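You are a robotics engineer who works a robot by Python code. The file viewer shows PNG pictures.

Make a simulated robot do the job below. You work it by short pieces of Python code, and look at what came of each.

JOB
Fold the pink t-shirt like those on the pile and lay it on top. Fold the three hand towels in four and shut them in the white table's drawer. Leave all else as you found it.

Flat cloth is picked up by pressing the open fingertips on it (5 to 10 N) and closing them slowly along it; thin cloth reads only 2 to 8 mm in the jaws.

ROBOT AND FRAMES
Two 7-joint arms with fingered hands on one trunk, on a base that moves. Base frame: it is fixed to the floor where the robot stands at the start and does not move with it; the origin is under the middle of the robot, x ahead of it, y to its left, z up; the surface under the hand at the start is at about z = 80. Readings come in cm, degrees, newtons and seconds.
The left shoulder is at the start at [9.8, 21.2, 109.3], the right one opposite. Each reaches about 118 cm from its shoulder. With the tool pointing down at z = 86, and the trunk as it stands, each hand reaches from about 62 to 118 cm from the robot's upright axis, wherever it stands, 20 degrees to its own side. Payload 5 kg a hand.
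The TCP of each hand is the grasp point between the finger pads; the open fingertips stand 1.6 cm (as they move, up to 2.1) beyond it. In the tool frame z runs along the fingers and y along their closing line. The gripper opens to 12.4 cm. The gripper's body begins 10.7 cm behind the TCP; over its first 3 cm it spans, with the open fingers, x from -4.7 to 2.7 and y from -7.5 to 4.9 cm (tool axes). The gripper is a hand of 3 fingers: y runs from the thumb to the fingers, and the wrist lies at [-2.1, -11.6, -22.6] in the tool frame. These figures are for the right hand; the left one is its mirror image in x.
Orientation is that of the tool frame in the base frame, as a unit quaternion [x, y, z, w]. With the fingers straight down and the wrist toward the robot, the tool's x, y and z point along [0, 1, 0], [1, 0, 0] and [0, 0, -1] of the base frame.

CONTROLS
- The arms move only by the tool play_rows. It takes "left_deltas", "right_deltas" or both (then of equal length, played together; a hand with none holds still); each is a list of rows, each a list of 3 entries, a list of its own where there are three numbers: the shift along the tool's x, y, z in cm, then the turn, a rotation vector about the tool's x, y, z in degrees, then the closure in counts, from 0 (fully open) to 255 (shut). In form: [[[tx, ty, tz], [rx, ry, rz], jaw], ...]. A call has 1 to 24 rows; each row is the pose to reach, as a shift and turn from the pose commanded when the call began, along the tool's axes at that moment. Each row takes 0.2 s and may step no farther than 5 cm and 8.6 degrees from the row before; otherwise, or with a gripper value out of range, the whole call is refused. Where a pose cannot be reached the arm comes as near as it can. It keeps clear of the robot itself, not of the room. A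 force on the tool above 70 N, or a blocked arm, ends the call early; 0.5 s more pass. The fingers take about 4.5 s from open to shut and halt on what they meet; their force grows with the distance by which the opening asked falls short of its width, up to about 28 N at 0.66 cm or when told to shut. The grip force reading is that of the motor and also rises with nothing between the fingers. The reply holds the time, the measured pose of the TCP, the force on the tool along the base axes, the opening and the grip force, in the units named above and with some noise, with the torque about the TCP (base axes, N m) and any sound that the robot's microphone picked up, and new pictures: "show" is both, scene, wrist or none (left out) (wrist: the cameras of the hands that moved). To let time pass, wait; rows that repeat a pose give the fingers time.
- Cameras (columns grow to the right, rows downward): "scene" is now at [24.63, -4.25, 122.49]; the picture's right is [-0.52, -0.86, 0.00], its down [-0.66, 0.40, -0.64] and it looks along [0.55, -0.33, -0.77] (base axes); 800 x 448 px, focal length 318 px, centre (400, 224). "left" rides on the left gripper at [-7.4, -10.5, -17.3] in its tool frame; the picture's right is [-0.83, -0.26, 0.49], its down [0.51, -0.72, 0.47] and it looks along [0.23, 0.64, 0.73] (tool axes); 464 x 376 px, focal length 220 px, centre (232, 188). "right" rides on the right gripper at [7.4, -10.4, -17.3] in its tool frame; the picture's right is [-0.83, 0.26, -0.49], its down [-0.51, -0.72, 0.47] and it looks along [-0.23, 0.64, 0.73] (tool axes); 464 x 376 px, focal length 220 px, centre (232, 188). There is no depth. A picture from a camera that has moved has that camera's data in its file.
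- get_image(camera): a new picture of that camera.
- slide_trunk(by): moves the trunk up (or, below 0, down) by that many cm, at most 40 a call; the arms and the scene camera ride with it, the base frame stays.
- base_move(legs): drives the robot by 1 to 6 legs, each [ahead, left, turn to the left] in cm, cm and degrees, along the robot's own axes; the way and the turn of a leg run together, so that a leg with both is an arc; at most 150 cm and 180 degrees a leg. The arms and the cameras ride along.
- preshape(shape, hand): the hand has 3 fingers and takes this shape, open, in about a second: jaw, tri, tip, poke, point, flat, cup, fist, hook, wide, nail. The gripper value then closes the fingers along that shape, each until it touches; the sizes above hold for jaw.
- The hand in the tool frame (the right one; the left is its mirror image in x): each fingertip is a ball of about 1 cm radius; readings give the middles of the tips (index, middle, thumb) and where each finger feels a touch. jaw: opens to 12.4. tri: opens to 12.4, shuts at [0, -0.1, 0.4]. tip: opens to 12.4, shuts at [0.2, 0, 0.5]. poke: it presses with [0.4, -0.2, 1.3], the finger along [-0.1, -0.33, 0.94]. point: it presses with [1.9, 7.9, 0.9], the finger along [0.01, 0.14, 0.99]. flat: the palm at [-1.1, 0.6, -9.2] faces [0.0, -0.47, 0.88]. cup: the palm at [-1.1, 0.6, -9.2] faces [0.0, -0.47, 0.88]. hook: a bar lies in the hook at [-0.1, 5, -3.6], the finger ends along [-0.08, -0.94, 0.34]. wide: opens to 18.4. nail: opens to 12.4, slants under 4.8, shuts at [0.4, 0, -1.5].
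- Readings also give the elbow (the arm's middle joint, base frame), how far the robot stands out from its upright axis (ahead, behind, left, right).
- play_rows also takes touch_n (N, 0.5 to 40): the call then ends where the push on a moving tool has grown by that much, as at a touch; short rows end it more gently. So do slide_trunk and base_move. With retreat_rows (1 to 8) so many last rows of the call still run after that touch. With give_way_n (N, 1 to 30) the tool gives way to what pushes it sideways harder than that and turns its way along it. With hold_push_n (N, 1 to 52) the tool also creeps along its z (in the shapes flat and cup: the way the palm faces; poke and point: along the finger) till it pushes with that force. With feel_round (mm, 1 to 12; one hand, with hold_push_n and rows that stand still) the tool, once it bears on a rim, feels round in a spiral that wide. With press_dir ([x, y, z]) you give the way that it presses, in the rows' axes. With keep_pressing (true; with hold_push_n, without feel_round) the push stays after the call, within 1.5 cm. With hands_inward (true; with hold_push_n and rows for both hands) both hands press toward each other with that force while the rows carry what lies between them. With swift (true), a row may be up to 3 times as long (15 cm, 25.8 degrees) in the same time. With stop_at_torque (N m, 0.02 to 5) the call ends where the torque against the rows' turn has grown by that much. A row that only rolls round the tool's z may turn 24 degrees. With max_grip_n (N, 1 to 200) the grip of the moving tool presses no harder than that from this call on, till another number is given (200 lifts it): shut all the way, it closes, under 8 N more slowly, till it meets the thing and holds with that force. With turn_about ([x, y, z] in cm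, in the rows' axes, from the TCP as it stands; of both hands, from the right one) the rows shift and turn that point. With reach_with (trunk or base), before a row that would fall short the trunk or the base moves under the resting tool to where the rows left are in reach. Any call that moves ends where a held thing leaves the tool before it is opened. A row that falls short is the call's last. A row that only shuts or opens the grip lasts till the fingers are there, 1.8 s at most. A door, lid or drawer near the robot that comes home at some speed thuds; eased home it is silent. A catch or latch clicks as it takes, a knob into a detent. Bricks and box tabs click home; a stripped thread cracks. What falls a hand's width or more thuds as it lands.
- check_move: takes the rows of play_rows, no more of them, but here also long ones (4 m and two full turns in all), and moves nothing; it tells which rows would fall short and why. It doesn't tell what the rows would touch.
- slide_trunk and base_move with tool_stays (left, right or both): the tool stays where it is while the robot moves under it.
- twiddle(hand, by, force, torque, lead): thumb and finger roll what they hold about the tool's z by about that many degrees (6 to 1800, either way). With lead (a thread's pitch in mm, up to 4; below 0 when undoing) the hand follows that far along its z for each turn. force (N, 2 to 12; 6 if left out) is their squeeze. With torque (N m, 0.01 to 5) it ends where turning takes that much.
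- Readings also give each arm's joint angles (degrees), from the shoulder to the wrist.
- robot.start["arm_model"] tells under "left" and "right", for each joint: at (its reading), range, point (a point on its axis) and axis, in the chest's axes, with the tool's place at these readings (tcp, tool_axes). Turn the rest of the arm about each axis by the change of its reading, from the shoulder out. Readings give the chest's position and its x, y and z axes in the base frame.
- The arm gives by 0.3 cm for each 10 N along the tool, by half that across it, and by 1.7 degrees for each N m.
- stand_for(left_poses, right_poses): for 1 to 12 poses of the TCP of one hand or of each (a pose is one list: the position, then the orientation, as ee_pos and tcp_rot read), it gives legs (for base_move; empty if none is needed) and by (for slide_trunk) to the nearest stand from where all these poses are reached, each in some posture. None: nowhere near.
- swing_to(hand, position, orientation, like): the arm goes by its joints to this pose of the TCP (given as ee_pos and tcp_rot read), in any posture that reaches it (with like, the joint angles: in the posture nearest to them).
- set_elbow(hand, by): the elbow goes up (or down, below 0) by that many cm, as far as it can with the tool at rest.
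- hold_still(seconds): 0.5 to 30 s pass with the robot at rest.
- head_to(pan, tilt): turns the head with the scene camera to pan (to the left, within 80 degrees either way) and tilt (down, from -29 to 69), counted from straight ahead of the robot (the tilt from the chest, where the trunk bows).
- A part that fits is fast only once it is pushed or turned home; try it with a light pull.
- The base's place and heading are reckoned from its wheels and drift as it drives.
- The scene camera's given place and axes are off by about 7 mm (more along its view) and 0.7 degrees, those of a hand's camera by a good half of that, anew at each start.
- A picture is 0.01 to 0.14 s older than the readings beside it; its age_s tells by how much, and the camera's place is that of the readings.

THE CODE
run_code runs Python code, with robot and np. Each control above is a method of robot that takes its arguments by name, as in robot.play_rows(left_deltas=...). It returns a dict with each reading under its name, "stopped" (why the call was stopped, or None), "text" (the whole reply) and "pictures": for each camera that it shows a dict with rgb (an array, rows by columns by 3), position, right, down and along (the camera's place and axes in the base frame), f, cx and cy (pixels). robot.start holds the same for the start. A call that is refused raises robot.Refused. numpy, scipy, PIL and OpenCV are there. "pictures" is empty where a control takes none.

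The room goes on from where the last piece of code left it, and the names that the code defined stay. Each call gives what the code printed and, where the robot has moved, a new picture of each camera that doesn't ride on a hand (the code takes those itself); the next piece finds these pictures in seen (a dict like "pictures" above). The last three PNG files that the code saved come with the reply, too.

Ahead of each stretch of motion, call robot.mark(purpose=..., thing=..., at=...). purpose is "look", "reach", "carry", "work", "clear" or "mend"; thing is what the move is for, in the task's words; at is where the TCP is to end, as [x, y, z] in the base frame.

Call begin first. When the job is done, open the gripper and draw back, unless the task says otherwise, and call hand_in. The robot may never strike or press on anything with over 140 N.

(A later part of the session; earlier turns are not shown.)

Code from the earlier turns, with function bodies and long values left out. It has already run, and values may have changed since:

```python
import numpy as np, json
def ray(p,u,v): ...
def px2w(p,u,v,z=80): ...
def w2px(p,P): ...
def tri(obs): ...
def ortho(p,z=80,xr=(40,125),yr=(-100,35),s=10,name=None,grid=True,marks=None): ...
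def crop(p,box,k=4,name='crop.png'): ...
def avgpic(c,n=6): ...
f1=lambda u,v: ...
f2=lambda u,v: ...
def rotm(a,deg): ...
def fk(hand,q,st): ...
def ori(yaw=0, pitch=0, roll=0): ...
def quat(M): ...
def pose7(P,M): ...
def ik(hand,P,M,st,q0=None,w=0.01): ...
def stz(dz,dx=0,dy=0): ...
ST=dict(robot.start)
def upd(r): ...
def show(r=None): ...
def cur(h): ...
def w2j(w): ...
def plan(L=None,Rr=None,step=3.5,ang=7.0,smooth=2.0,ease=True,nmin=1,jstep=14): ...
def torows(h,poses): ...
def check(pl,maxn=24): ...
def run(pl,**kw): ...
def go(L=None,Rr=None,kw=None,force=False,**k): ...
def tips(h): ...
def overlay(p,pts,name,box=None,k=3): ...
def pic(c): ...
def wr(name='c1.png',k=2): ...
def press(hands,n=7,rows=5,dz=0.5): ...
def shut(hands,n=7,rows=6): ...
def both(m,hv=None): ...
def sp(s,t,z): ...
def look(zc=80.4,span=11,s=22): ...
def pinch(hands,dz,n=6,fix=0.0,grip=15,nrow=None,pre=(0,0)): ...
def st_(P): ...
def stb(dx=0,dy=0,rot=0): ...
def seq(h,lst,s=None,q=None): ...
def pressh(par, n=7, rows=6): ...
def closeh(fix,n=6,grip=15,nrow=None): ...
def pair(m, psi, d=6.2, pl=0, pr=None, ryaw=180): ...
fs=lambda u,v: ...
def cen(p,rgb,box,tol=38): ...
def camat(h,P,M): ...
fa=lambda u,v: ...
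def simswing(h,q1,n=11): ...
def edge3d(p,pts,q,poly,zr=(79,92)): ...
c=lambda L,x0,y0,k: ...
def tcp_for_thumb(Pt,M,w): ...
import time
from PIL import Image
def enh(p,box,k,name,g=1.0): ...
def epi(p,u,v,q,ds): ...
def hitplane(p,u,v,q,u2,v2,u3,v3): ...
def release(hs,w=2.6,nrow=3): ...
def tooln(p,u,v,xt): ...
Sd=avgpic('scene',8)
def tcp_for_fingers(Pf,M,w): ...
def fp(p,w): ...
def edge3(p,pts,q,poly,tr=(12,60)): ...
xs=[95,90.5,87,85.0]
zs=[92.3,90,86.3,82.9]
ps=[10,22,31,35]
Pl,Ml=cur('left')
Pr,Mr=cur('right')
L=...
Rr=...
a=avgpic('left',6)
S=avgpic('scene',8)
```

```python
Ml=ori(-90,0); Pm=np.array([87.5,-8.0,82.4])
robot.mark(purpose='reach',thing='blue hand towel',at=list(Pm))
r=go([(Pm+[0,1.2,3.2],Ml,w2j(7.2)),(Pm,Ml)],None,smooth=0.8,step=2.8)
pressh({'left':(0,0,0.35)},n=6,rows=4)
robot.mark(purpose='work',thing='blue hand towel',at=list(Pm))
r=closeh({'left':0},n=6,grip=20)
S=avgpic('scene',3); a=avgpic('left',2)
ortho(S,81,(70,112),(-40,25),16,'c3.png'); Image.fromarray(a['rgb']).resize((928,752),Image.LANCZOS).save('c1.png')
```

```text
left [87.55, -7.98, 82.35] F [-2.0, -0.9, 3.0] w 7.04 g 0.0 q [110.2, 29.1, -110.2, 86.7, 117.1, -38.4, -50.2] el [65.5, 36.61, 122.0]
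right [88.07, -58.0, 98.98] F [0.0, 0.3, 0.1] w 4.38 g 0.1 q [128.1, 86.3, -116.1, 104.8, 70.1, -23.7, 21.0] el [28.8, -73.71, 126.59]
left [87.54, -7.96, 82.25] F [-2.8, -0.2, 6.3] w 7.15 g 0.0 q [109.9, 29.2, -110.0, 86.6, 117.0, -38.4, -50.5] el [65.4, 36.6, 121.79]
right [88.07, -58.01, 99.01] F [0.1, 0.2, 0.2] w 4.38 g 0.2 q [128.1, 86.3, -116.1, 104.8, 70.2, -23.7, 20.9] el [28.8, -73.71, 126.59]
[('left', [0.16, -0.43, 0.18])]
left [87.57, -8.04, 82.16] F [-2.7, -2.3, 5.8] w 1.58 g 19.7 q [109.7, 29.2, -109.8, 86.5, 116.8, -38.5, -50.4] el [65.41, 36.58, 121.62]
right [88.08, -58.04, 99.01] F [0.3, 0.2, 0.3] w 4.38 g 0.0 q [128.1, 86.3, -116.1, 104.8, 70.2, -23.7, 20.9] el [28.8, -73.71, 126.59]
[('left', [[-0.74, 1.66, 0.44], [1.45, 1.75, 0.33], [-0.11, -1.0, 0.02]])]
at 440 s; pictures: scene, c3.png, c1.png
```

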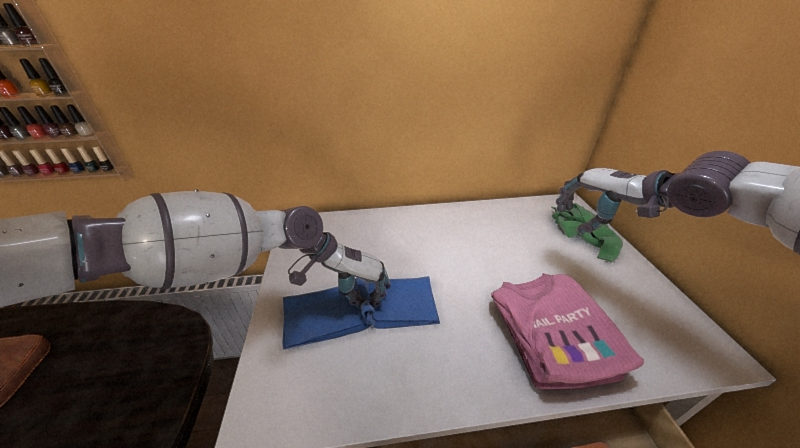

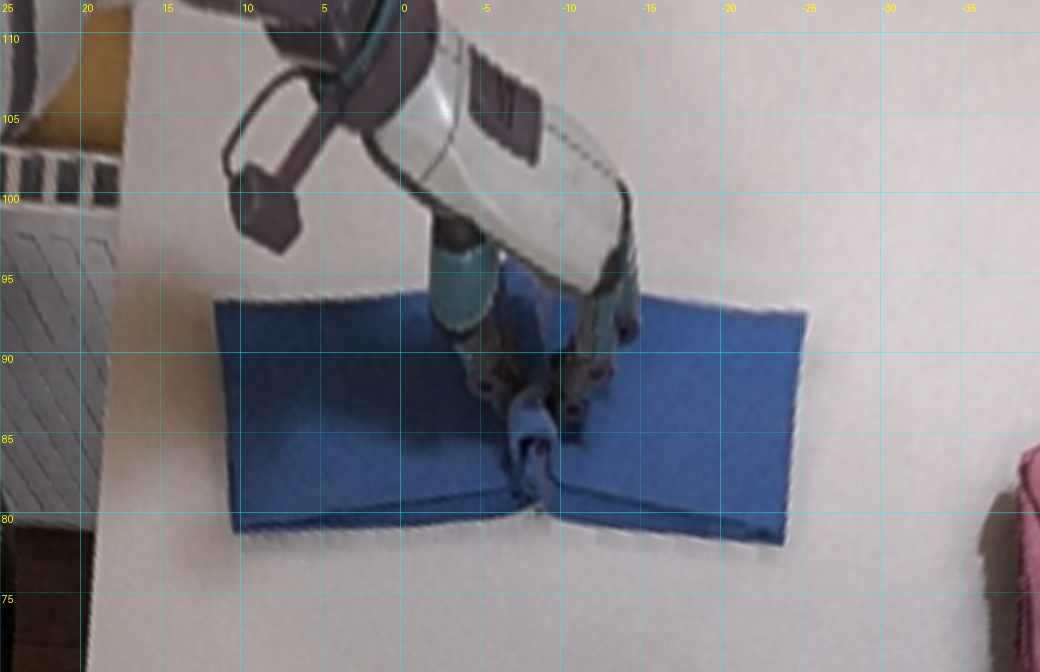

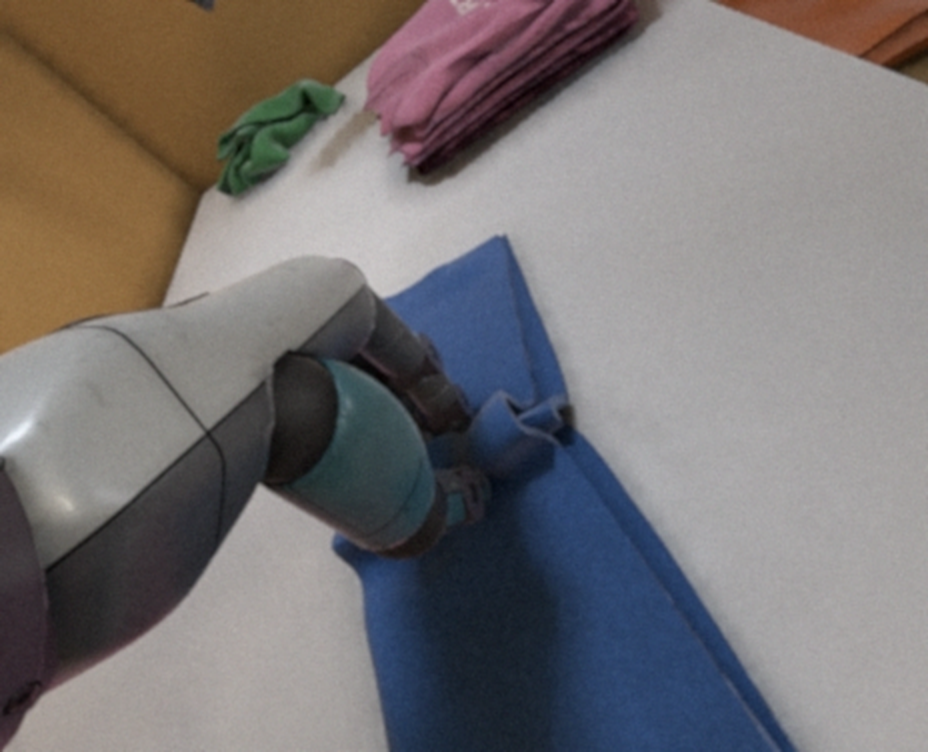

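```python
robot.mark(purpose='carry',thing='blue hand towel',at=[47.8,-11.5,71.2])
r=go([((87.5,-8,92),ori(-90,0)),((83.5,-10,103.5),ori(-91,0)),((68,-20,104),ori(-93,0)),((54,-29,103),ori(-94,0)),((47,-35,96),ori(-94,3))],None,step=2.8)
r=upd(robot.head_to(pan=-20,tilt=62))
S=avgpic('scene',3); a=avgpic('left',3)
enh(a,(150,150,380,370),4,'c1.png',1.6); enh(S,(420,170,640,340),5,'c3.png',1.5)
```

```text
left [46.91, -34.9, 96.12] F [-2.8, -1.5, -0.4] w 0.97 g 20.3 q [126.1, 1.0, -109.7, 125.9, 55.8, -35.7, 50.6] el [69.51, 13.68, 134.91]
right [88.11, -57.98, 99.03] F [0.1, 0.5, 0.2] w 4.38 g 0.0 q [128.1, 86.3, -116.1, 104.9, 70.1, -23.7, 21.1] el [28.8, -73.71, 126.59]
at 448 s; pictures: scene, c1.png, c3.png
```

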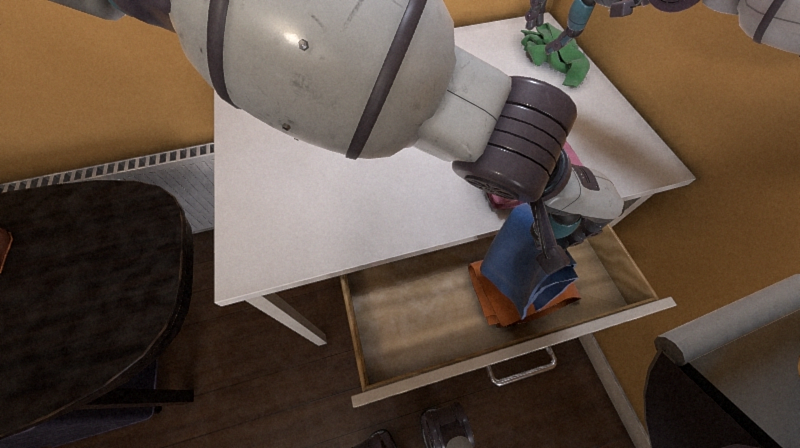

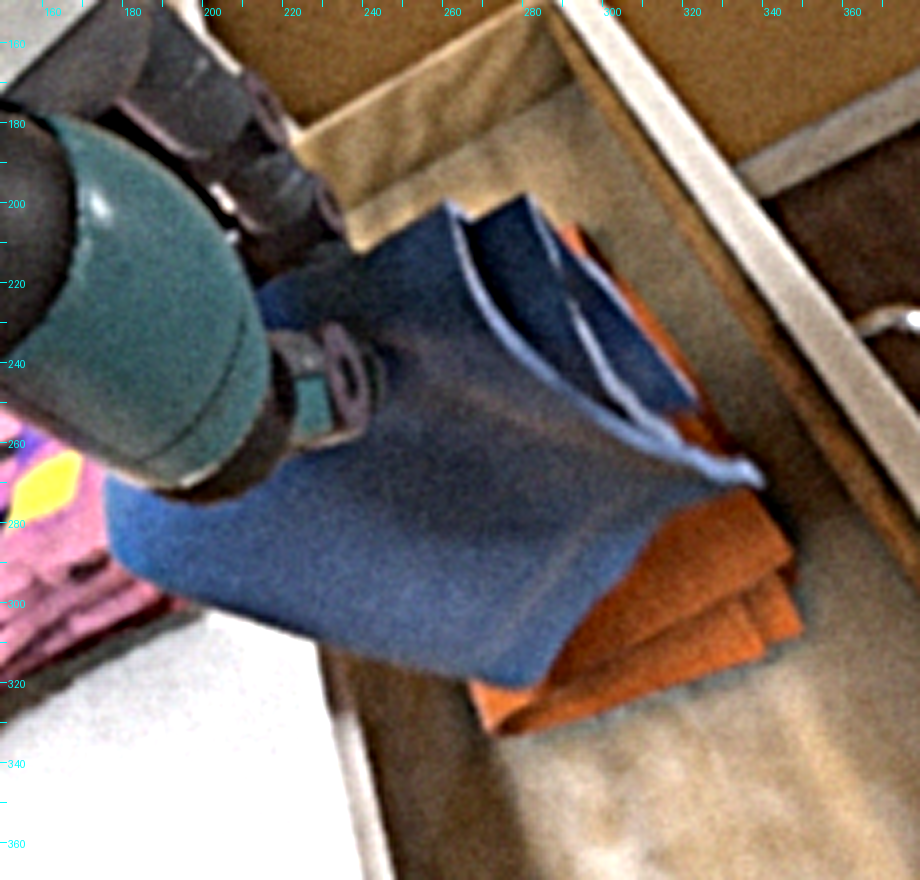

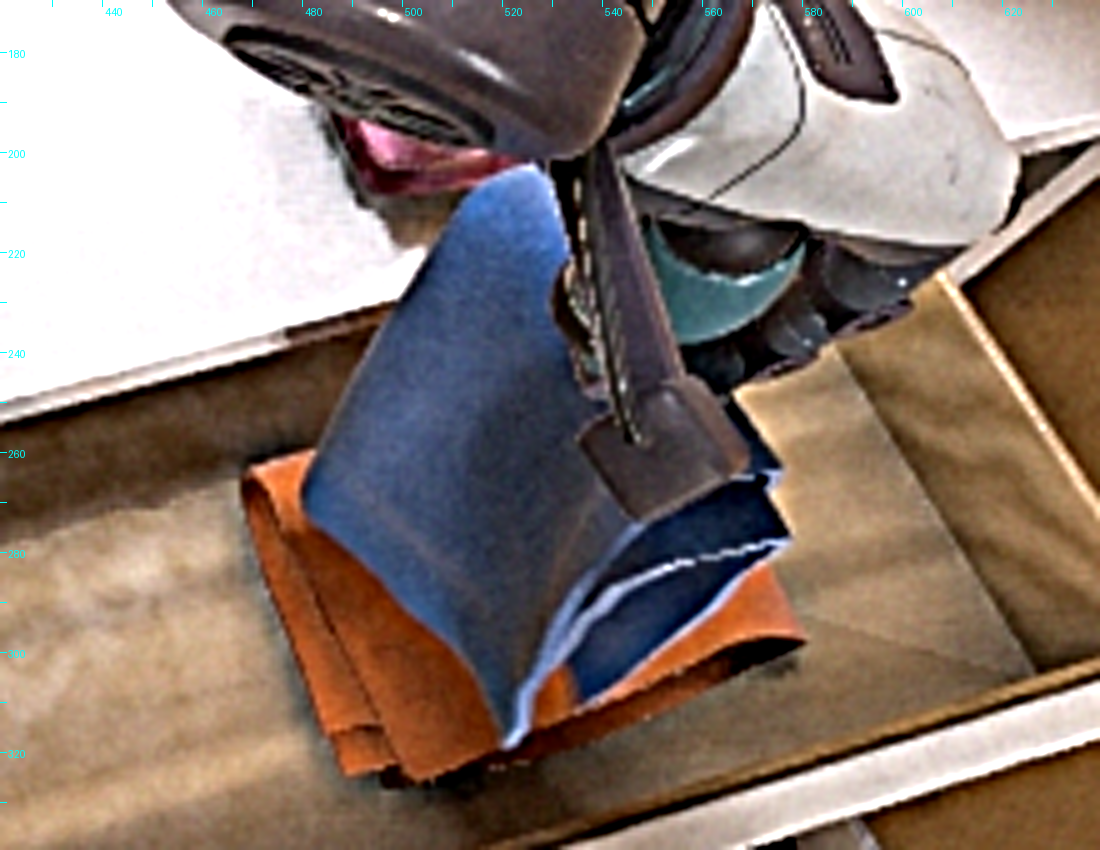

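```python
for n,u,v in [('near',(339,269),(521,318)),('far',(284,320),(481,272)),('near2',(323,250),(536,311))]:
    X,res=tri([(a,*u),(S,*v)]); print(n,X.round(1),np.round(res,2))
W=[((47.4,-35.5,91.5),ori(-94,7)),((47.6,-31.5,88),ori(-94,10)),((47.9,-26,84.6),ori(-94,14)),((48.3,-20,79.3),ori(-94,18)),((48.6,-15,74.6),ori(-94,21)),((48.8,-12.2,71.9),ori(-94,21))]
print(check(plan(W,None))[1][:200]); seq('left',W)
```

```text
near [ 39.5 -33.9  74.3] [0.5 0.5]
far [ 50.6 -30.5  75.8] [0.33 0.33]
near2 [ 39.9 -38.8  71.2] [0.54 0.54]
every row is in reach
left fingertips at the last pose, as now bent (base frame): [[48.0, -13.8, 72.0], [50.4, -13.9, 72.0], [48.8, -11.3, 71.3]]
  left [ 47. -36.  92.] [ 117.    3. -112.  125.   45.  -36.   51.] err 0.0 el [ 70.  15. 128.]
  left [ 48. -32.  88.] [ 111.   10. -114.  128.   35.  -35.   50.] err 0.0 el [ 70.  21. 122.]
  left [ 48. -26.  85.] [ 105.   20. -117.  131.   26.  -31.   48.] err 0.0 el [ 67.  29. 117.]
  left [ 48. -20.  79.] [  98.   30. -120.  130.   17.  -22.   43.] err 0.0 el [ 63.  38. 113.]
  left [ 49. -15.  75.] [  93.   38. -122.  127.   11.  -13.   39.] err 0.0 el [ 58.  43. 110.]
  left [ 49. -12.  72.] [  91.   41. -123.  125.    9.   -9.   37.] err 0.0 el [ 56.  45. 110.]
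at 449 s; pictures: scene
```

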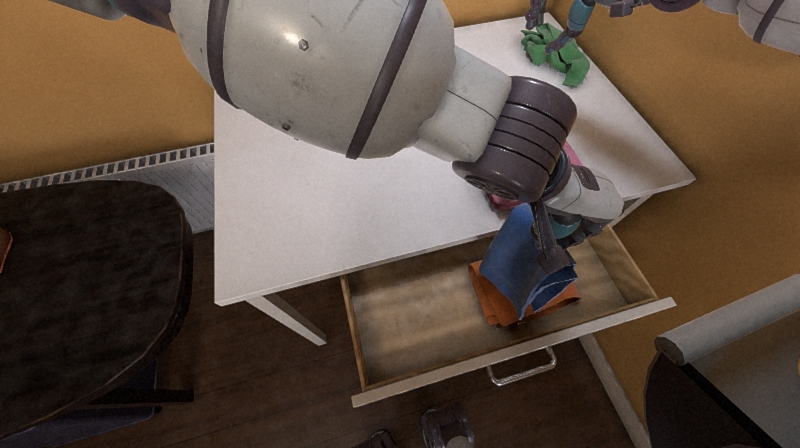

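```python
r=go(W,None,step=1.9,smooth=0.9,ang=5)
S=avgpic('scene',4); a=avgpic('left',3)
enh(a,(150,100,380,350),4,'c1.png',1.7); ortho(S,70.3,(28,62),(-58,2),18,'c3.png')
```

```text
left [48.91, -12.2, 71.85] F [-3.0, -1.2, 0.5] w 0.95 g 20.3 q [91.9, 40.7, -123.4, 124.5, 8.9, -8.7, 37.8] el [56.7, 45.19, 110.0]
right [88.1, -58.01, 99.0] F [0.2, 0.3, 0.3] w 4.38 g 0.0 q [128.1, 86.4, -116.0, 104.9, 70.1, -23.7, 21.0] el [28.8, -73.71, 126.59]
at 454 s; pictures: scene, c1.png, c3.png
```

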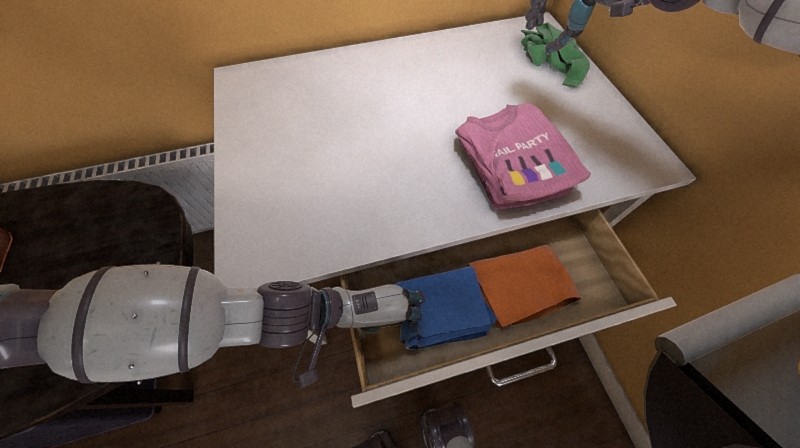

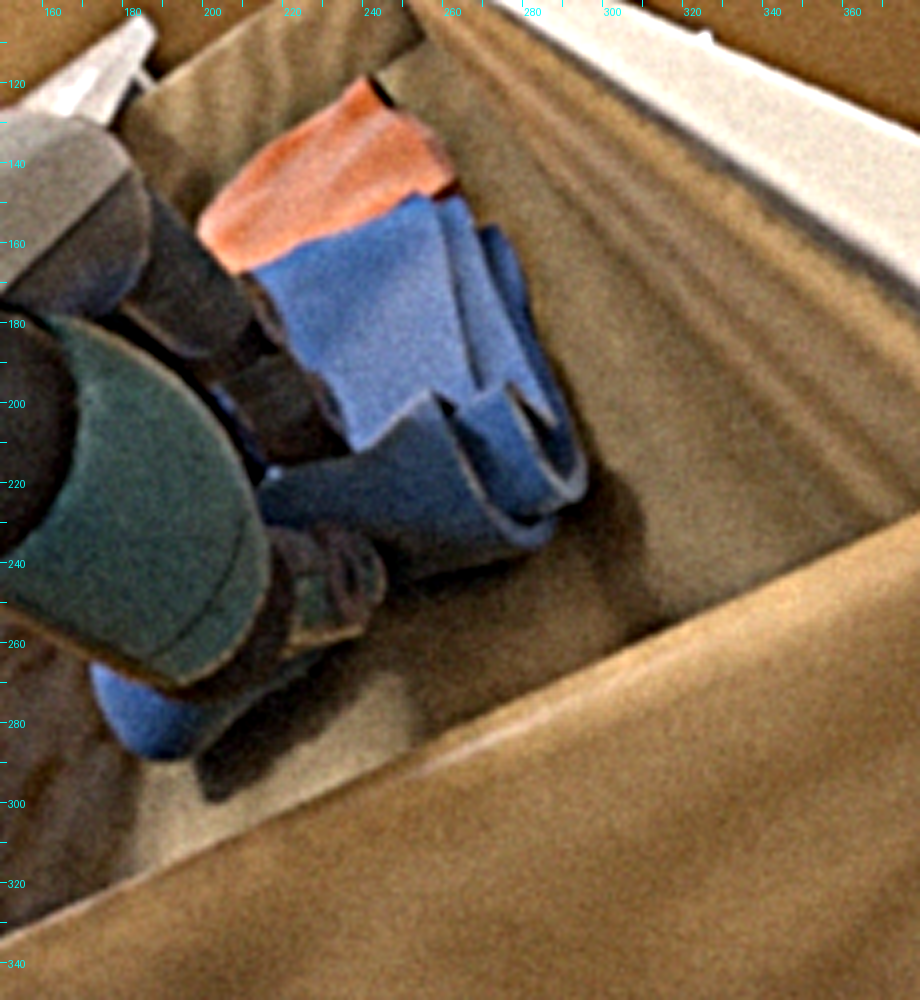

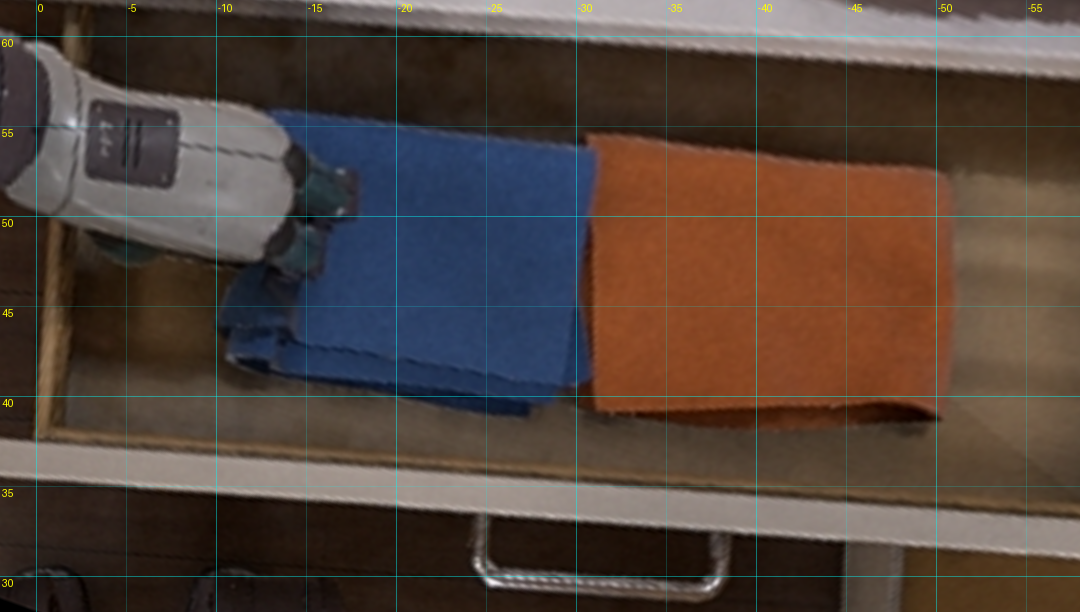

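```python
r=go([((48.9,-11.0,70.7),ori(-94,17))],None,step=0.8,nmin=2)
robot.mark(purpose='clear',thing='blue hand towel',at=[82,0,103])
release(['left'],w=3.2)
P,M=cur('left')
W=[(P+[0.1,1.2,1.2],ori(-94,13)),(P+[0.2,2.6,4],ori(-94,12)),(P+[1.5,2.5,11],ori(-92,16)),((60,-8,90),ori(-82,22)),((74,-2,99),ori(-60,26)),((85,3,104),ori(-45,30),w2j(3.6))]
print(check(plan(W,None))[1][:200])
r=go(W[:3],None,step=1.8,smooth=0.7)
a0=avgpic('left',3)
r=go(W[3:],None,step=3.4,smooth=1.5)
S=avgpic('scene',6)
enh(a0,(150,100,380,350),4,'c1.png',1.7); ortho(S,70.3,(28,62),(-58,2),18,'c3.png')
```

```text
left [48.83, -11.01, 70.85] F [-3.1, -2.4, 3.7] w 0.95 g 20.6 q [93.5, 40.0, -125.6, 124.8, 10.0, -11.5, 37.8] el [57.38, 44.79, 110.79]
right [88.09, -58.0, 99.0] F [0.0, 0.2, 0.5] w 4.38 g 0.0 q [128.1, 86.4, -116.1, 104.9, 70.1, -23.7, 21.0] el [28.8, -73.71, 126.59]
left [48.84, -12.08, 70.99] F [-3.0, -0.9, 0.4] w 3.52 g 1.7 q [93.6, 38.4, -125.7, 124.6, 8.1, -12.5, 40.7] el [58.21, 43.71, 110.79]
right [88.1, -57.99, 99.01] F [0.2, 0.2, 0.2] w 4.38 g 0.1 q [127.9, 86.3, -116.2, 104.8, 69.9, -23.6, 21.2] el [28.82, -73.71, 126.69]
every row is in reach
left fingertips at the last pose, as now bent (base frame): [[86.2, 0.7, 104.8], [88.0, 2.4, 104.8], [83.5, 4.6, 102.2]]
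STOPPED: stopped in row 5 (left hand): the held thing left the tool; the commanded pose is now the measured one
left [49.29, -9.43, 76.25] F [-3.2, -1.0, 0.5] w 2.97 g 0.1 q [104.9, 39.0, -131.0, 131.5, 14.8, -16.3, 41.3] el [60.08, 44.31, 117.89]
right [88.09, -58.0, 98.99] F [0.1, 0.5, 0.2] w 4.38 g 0.1 q [127.9, 86.3, -116.2, 104.8, 70.0, -23.5, 21.2] el [28.91, -73.72, 126.71]
left [85.04, 3.02, 103.97] F [-1.5, -0.1, -0.4] w 3.39 g 0.0 q [119.4, 60.5, -108.2, 123.1, 27.2, -19.6, 62.8] el [48.71, 56.21, 127.99]
right [88.11, -57.98, 99.0] F [0.2, 0.4, 0.3] w 4.38 g 0.1 q [127.9, 86.2, -116.3, 104.8, 69.9, -23.5, 21.2] el [28.9, -73.6, 126.81]
at 462 s; pictures: scene, c1.png, c3.png
```

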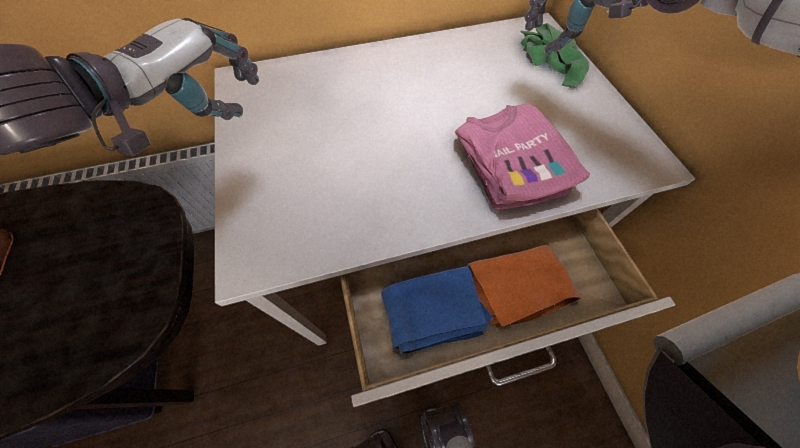

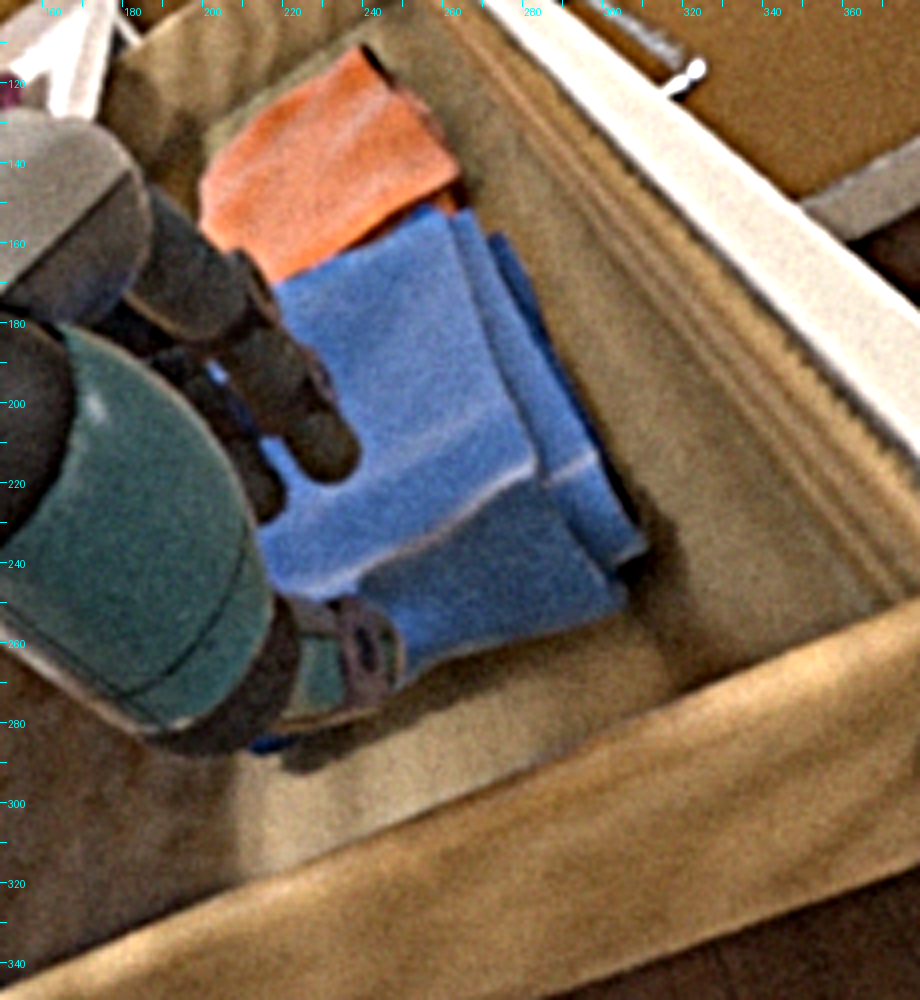

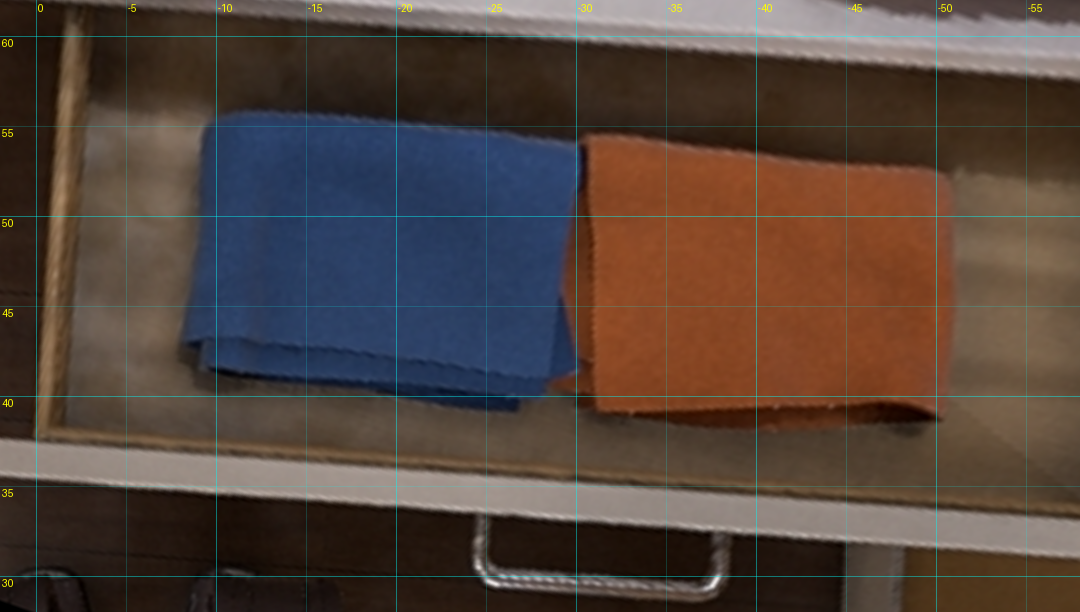

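```python
robot.mark(purpose='look',thing='green hand towel',at=[88,-58,99])
r=upd(robot.head_to(pan=-14,tilt=38))
S=avgpic('scene',12); b=avgpic('right',6)
enh(S,(530,190,630,270),13,'c3.png',1.2); enh(b,(235,260,335,376),10,'c1.png',1.4); enh(Sd,(480,10,570,90),13,'c2.png',1.2)
```

```text
at 463 s; pictures: scene, c3.png, c1.png, c2.png
```

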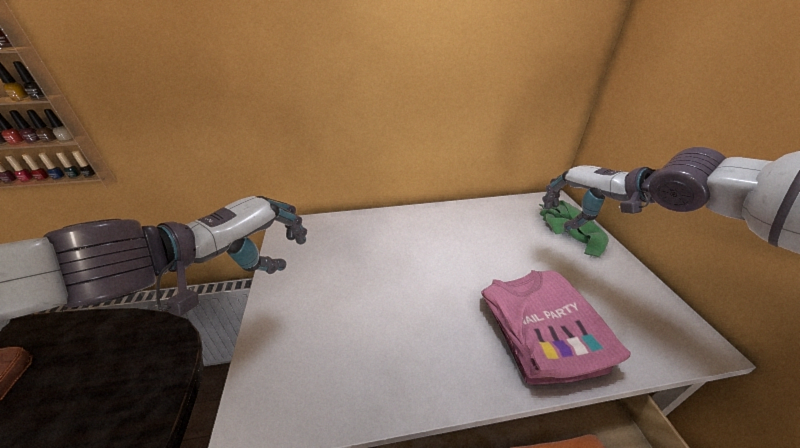

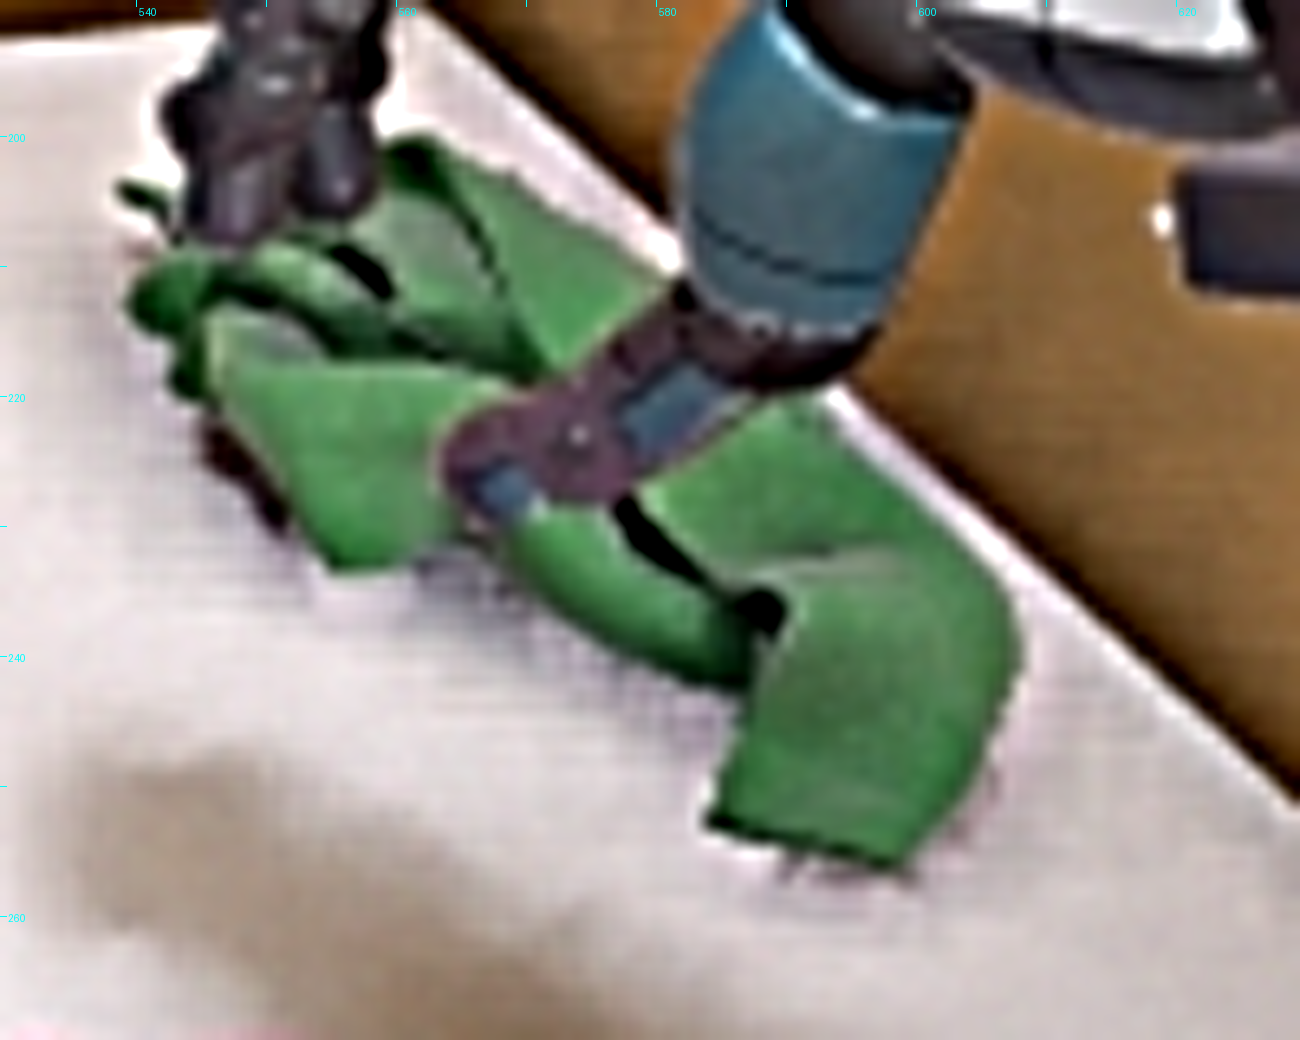

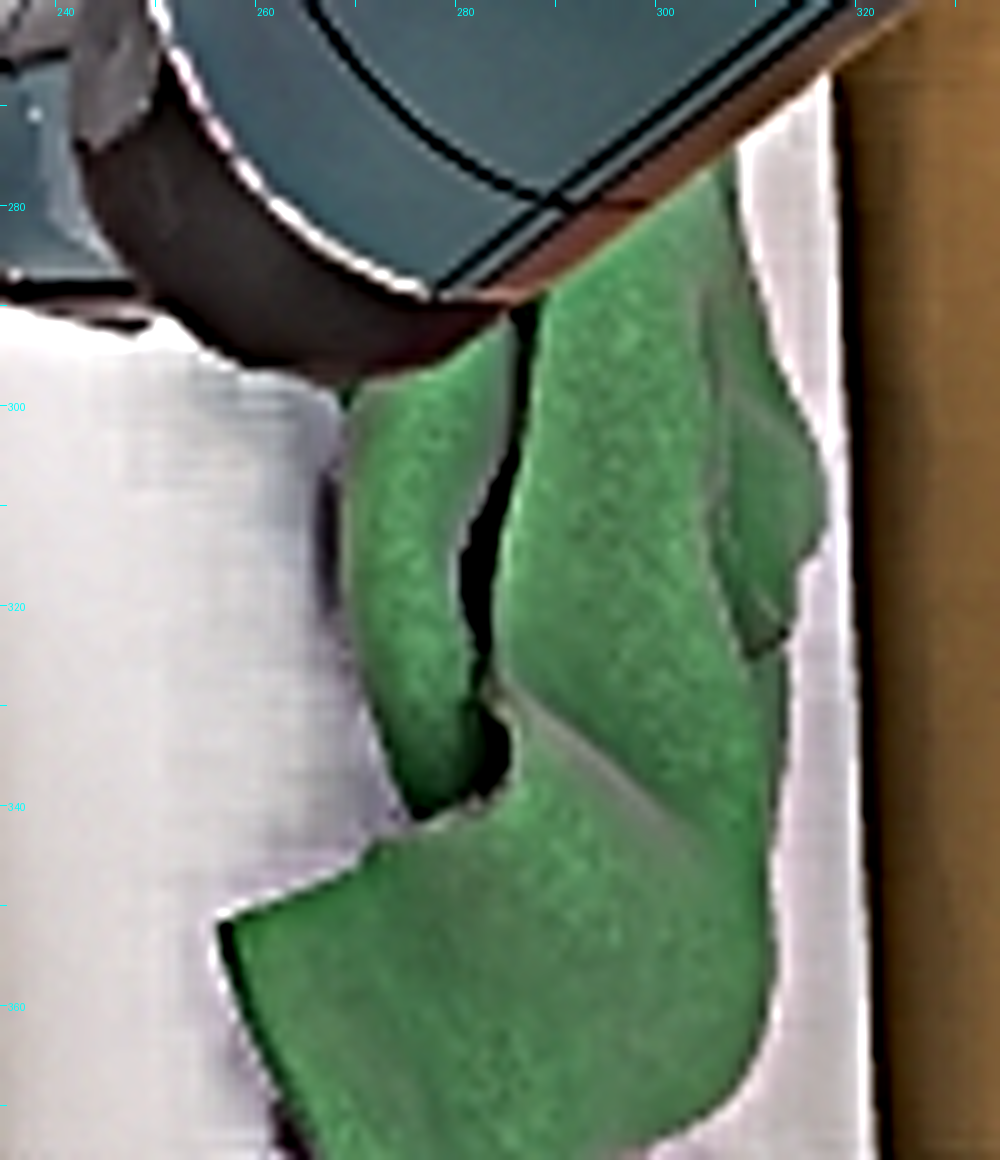

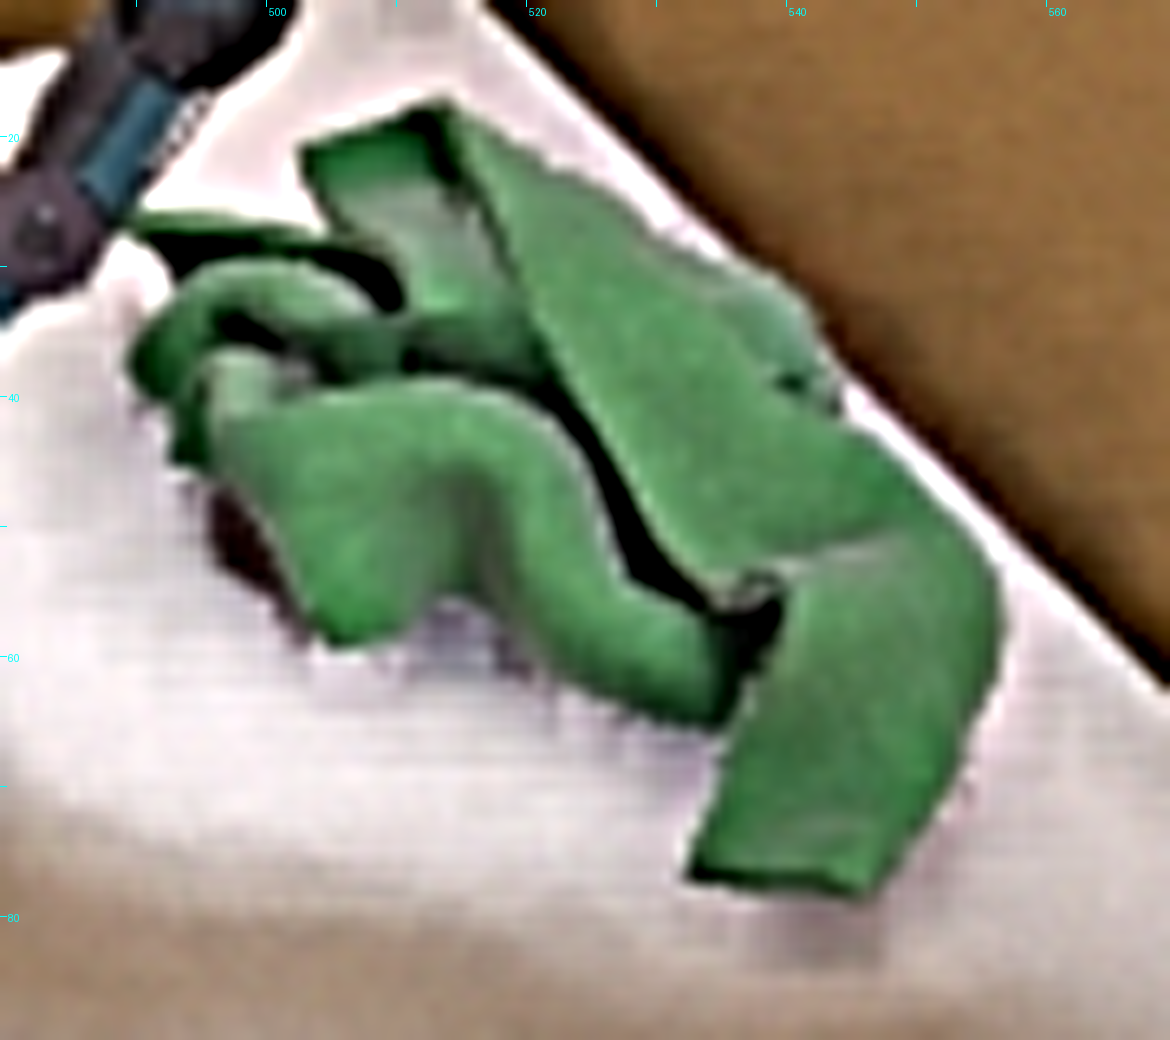

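```python
for n,u,v in [('corner',(256.5,352),(584,252.5)),('e1',(271,344.5),(586.5,244)),('archfoot',(283,339),(589,238.5)),('archtop',(283.5,328),(586,234)),('right',(311,358),(608,239)),('ridgeend',(303,345),(598,232))]:
    X,res=tri([(b,*u),(S,*v)]); print(n,X.round(1),np.round(res,2))
edge3(b,[(261,364),(266,375)],S,[(584,252.5),(598,256)])
for z in (80.5,81.5,82.5): print(z,px2w(S,598,256,z).round(1),px2w(S,584,252.5,z).round(1))
ortho(S,81.5,(82,118),(-94,-62),25,'c3.png')
```

```text
corner [ 90.7 -74.6  80.1] [0.31 0.31]
e1 [ 91.9 -75.7  82. ] [0.21 0.21]
archfoot [ 93.6 -77.6  82.4] [0.26 0.26]
archtop [ 93.9 -76.2  84.2] [0.28 0.28]
right [ 97.  -89.   77.3] [0.76 0.76]
ridgeend [ 93.6 -80.2  84.2] [0.09 0.09]
(261, 364) [ 90.  -75.7  79.9] 0.1
(266, 375) [ 88.9 -76.6  80.1] 0.1
80.5 [ 87.8 -77.1  80.5] [ 90.  -74.2  80.5]
81.5 [ 87.  -76.   81.5] [ 89.2 -73.1  81.5]
82.5 [ 86.2 -74.9  82.5] [ 88.4 -72.1  82.5]
at 463 s; pictures: c3.png
```

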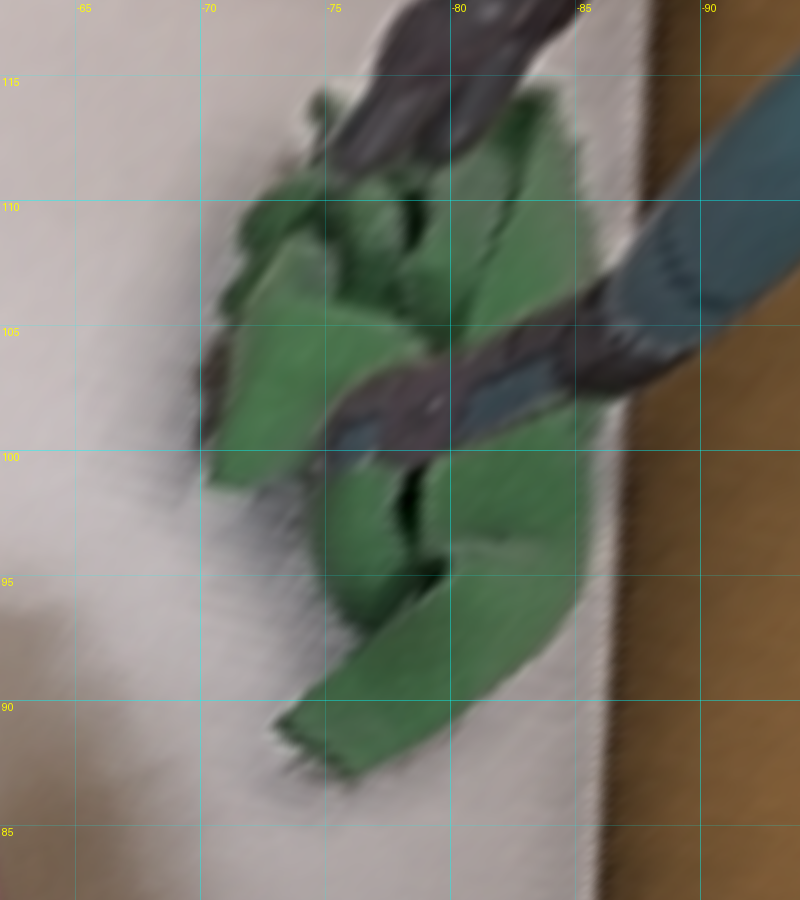

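```python
Mg=ori(-20,6); Pg=np.array([93.8,-78.0,83.2]); j=w2j(5.0)
W=[((91,-70,94),ori(-8,12),j),(Pg+[-0.2,0.5,5],Mg,j),(Pg,Mg,j)]
print(check(plan(None,W))[1][:200]); seq('right',[w[:2] for w in W])
robot.mark(purpose='reach',thing='green hand towel',at=list(Pg))
r=go(None,W[:2],step=3.0,smooth=1.0); assert not r['stopped']
b=avgpic('right',3); ft=np.array(ST['right_fingertips'])
overlay(b,[Pg+Mg@t for t in ft],'c1.png',(140,170,300,330),6)
```

```text
every row is in reach
right fingertips at the last pose, as now bent (base frame): [[97.2, -78.2, 83.0], [96.4, -80.6, 83.0], [90.8, -76.9, 82.4]]
  right [ 91 -70  94] [ 124.   81. -117.   91.   63.  -28.   37.] err 0.0 el [ 33. -73. 127.]
  right [ 94. -78.  88.] [ 119.   73. -119.   75.   69.  -29.   41.] err 0.0 el [ 39. -71. 126.]
  right [ 94. -78.  83.] [ 114.   71. -120.   71.   69.  -23.   43.] err 0.0 el [ 41. -70. 125.]
left [85.0, 3.0, 103.98] F [-1.7, -0.1, -0.1] w 3.39 g 0.1 q [119.0, 60.5, -107.9, 123.2, 26.8, -19.7, 63.0] el [48.68, 56.21, 127.9]
right [93.54, -77.46, 88.18] F [0.0, 0.3, -0.2] w 4.95 g 0.0 q [118.0, 73.4, -117.7, 75.0, 69.0, -28.7, 40.4] el [39.1, -71.1, 126.31]
at 465 s; pictures: scene, c1.png
```

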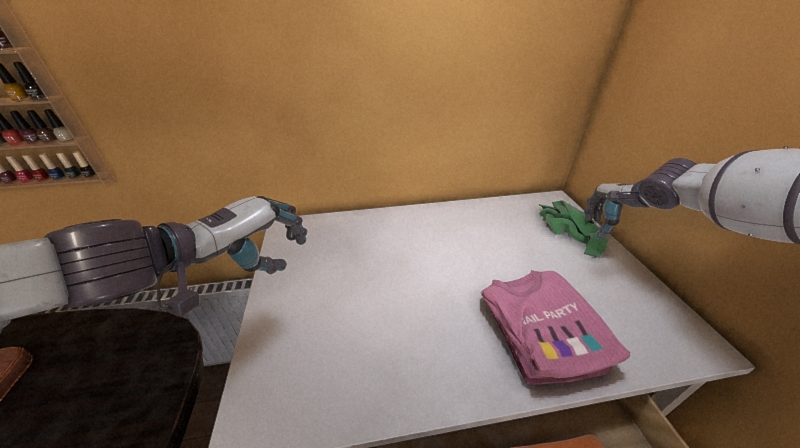

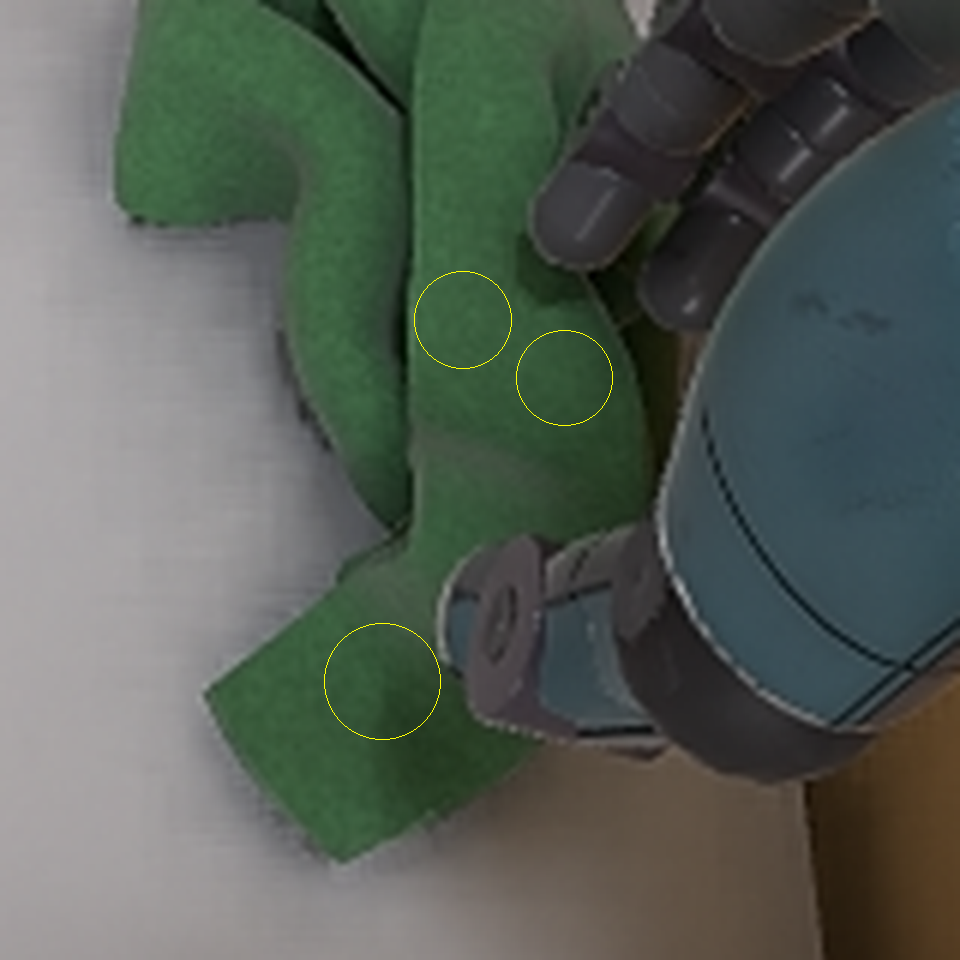

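```python
r=go(None,[(Pg+[0,0,1.6],Mg)],step=1.8)
r=go(None,[(Pg,Mg)],step=0.6,kw=dict(touch_n=4))
r=closeh({'right':0},n=4,grip=20)
assert ST['right_fingertips'][0][1]-ST['right_fingertips'][2][1]>1.9
robot.mark(purpose='carry',thing='green hand towel',at=[88,-22,140])
Rr=[((95,-76,96),ori(-15,12)),((97,-63,116),ori(0,24)),((95,-40,133),ori(14,34)),((88,-22,140),ori(25,40))]
r=go(None,Rr,step=3.0)
time.sleep(2.5)
S=avgpic('scene',5); a=avgpic('left',5); b=avgpic('right',2)
enh(S,(330,0,500,300),4,'c3.png',1.3)
enh(a,(170,0,410,240),4,'c1.png',1.4)
Image.fromarray(b['rgb']).resize((928,752)).save('c2.png')
```

```text
left [85.01, 3.01, 103.96] F [-1.4, 0.1, -0.1] w 3.39 g 0.0 q [119.2, 60.6, -108.0, 123.2, 26.9, -19.7, 62.9] el [48.68, 56.21, 127.9]
right [93.87, -78.07, 84.75] F [0.3, 0.7, 0.5] w 4.99 g 0.0 q [116.7, 71.1, -121.1, 71.8, 69.7, -24.2, 41.8] el [40.82, -70.41, 125.59]
STOPPED: stopped in row 3 (right hand): the force on the tool changed by as much as was asked; the commanded pose now lies on the row's line, as far along as the tool got
left [84.99, 3.02, 103.95] F [-1.8, 0.0, -0.2] w 3.39 g 0.0 q [119.2, 60.6, -108.0, 123.2, 26.9, -19.7, 62.9] el [48.68, 56.21, 127.9]
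right [93.85, -78.04, 83.7] F [-0.3, -0.6, 3.1] w 4.95 g 0.1 q [115.1, 70.9, -120.6, 71.5, 67.6, -22.9, 44.0] el [40.9, -70.32, 125.2]
left [84.99, 3.04, 103.96] F [-1.5, -0.1, -0.1] w 3.39 g 0.0 q [119.2, 60.6, -108.0, 123.2, 26.9, -19.7, 62.9] el [48.68, 56.21, 127.9]
right [93.91, -78.08, 83.1] F [-0.2, -1.1, 3.7] w 1.54 g 20.7 q [114.3, 70.4, -120.5, 70.8, 67.8, -22.5, 44.0] el [41.28, -70.12, 124.91]
[('right', [[0.93, 1.27, 0.35], [-1.49, 1.64, 0.23], [0.16, -0.93, 0.13]])]
left [85.04, 2.99, 103.96] F [-1.7, 0.1, -0.1] w 3.41 g 0.1 q [119.3, 60.6, -108.0, 123.3, 27.0, -19.7, 62.9] el [48.68, 56.21, 127.9]
right [87.87, -22.03, 140.16] F [-0.3, -0.1, 0.0] w 0.92 g 19.8 q [147.2, 65.7, -96.6, 121.3, 60.9, -40.9, 53.0] el [41.9, -68.29, 138.79]
at 486 s; pictures: scene, c3.png, c1.png, c2.png
```

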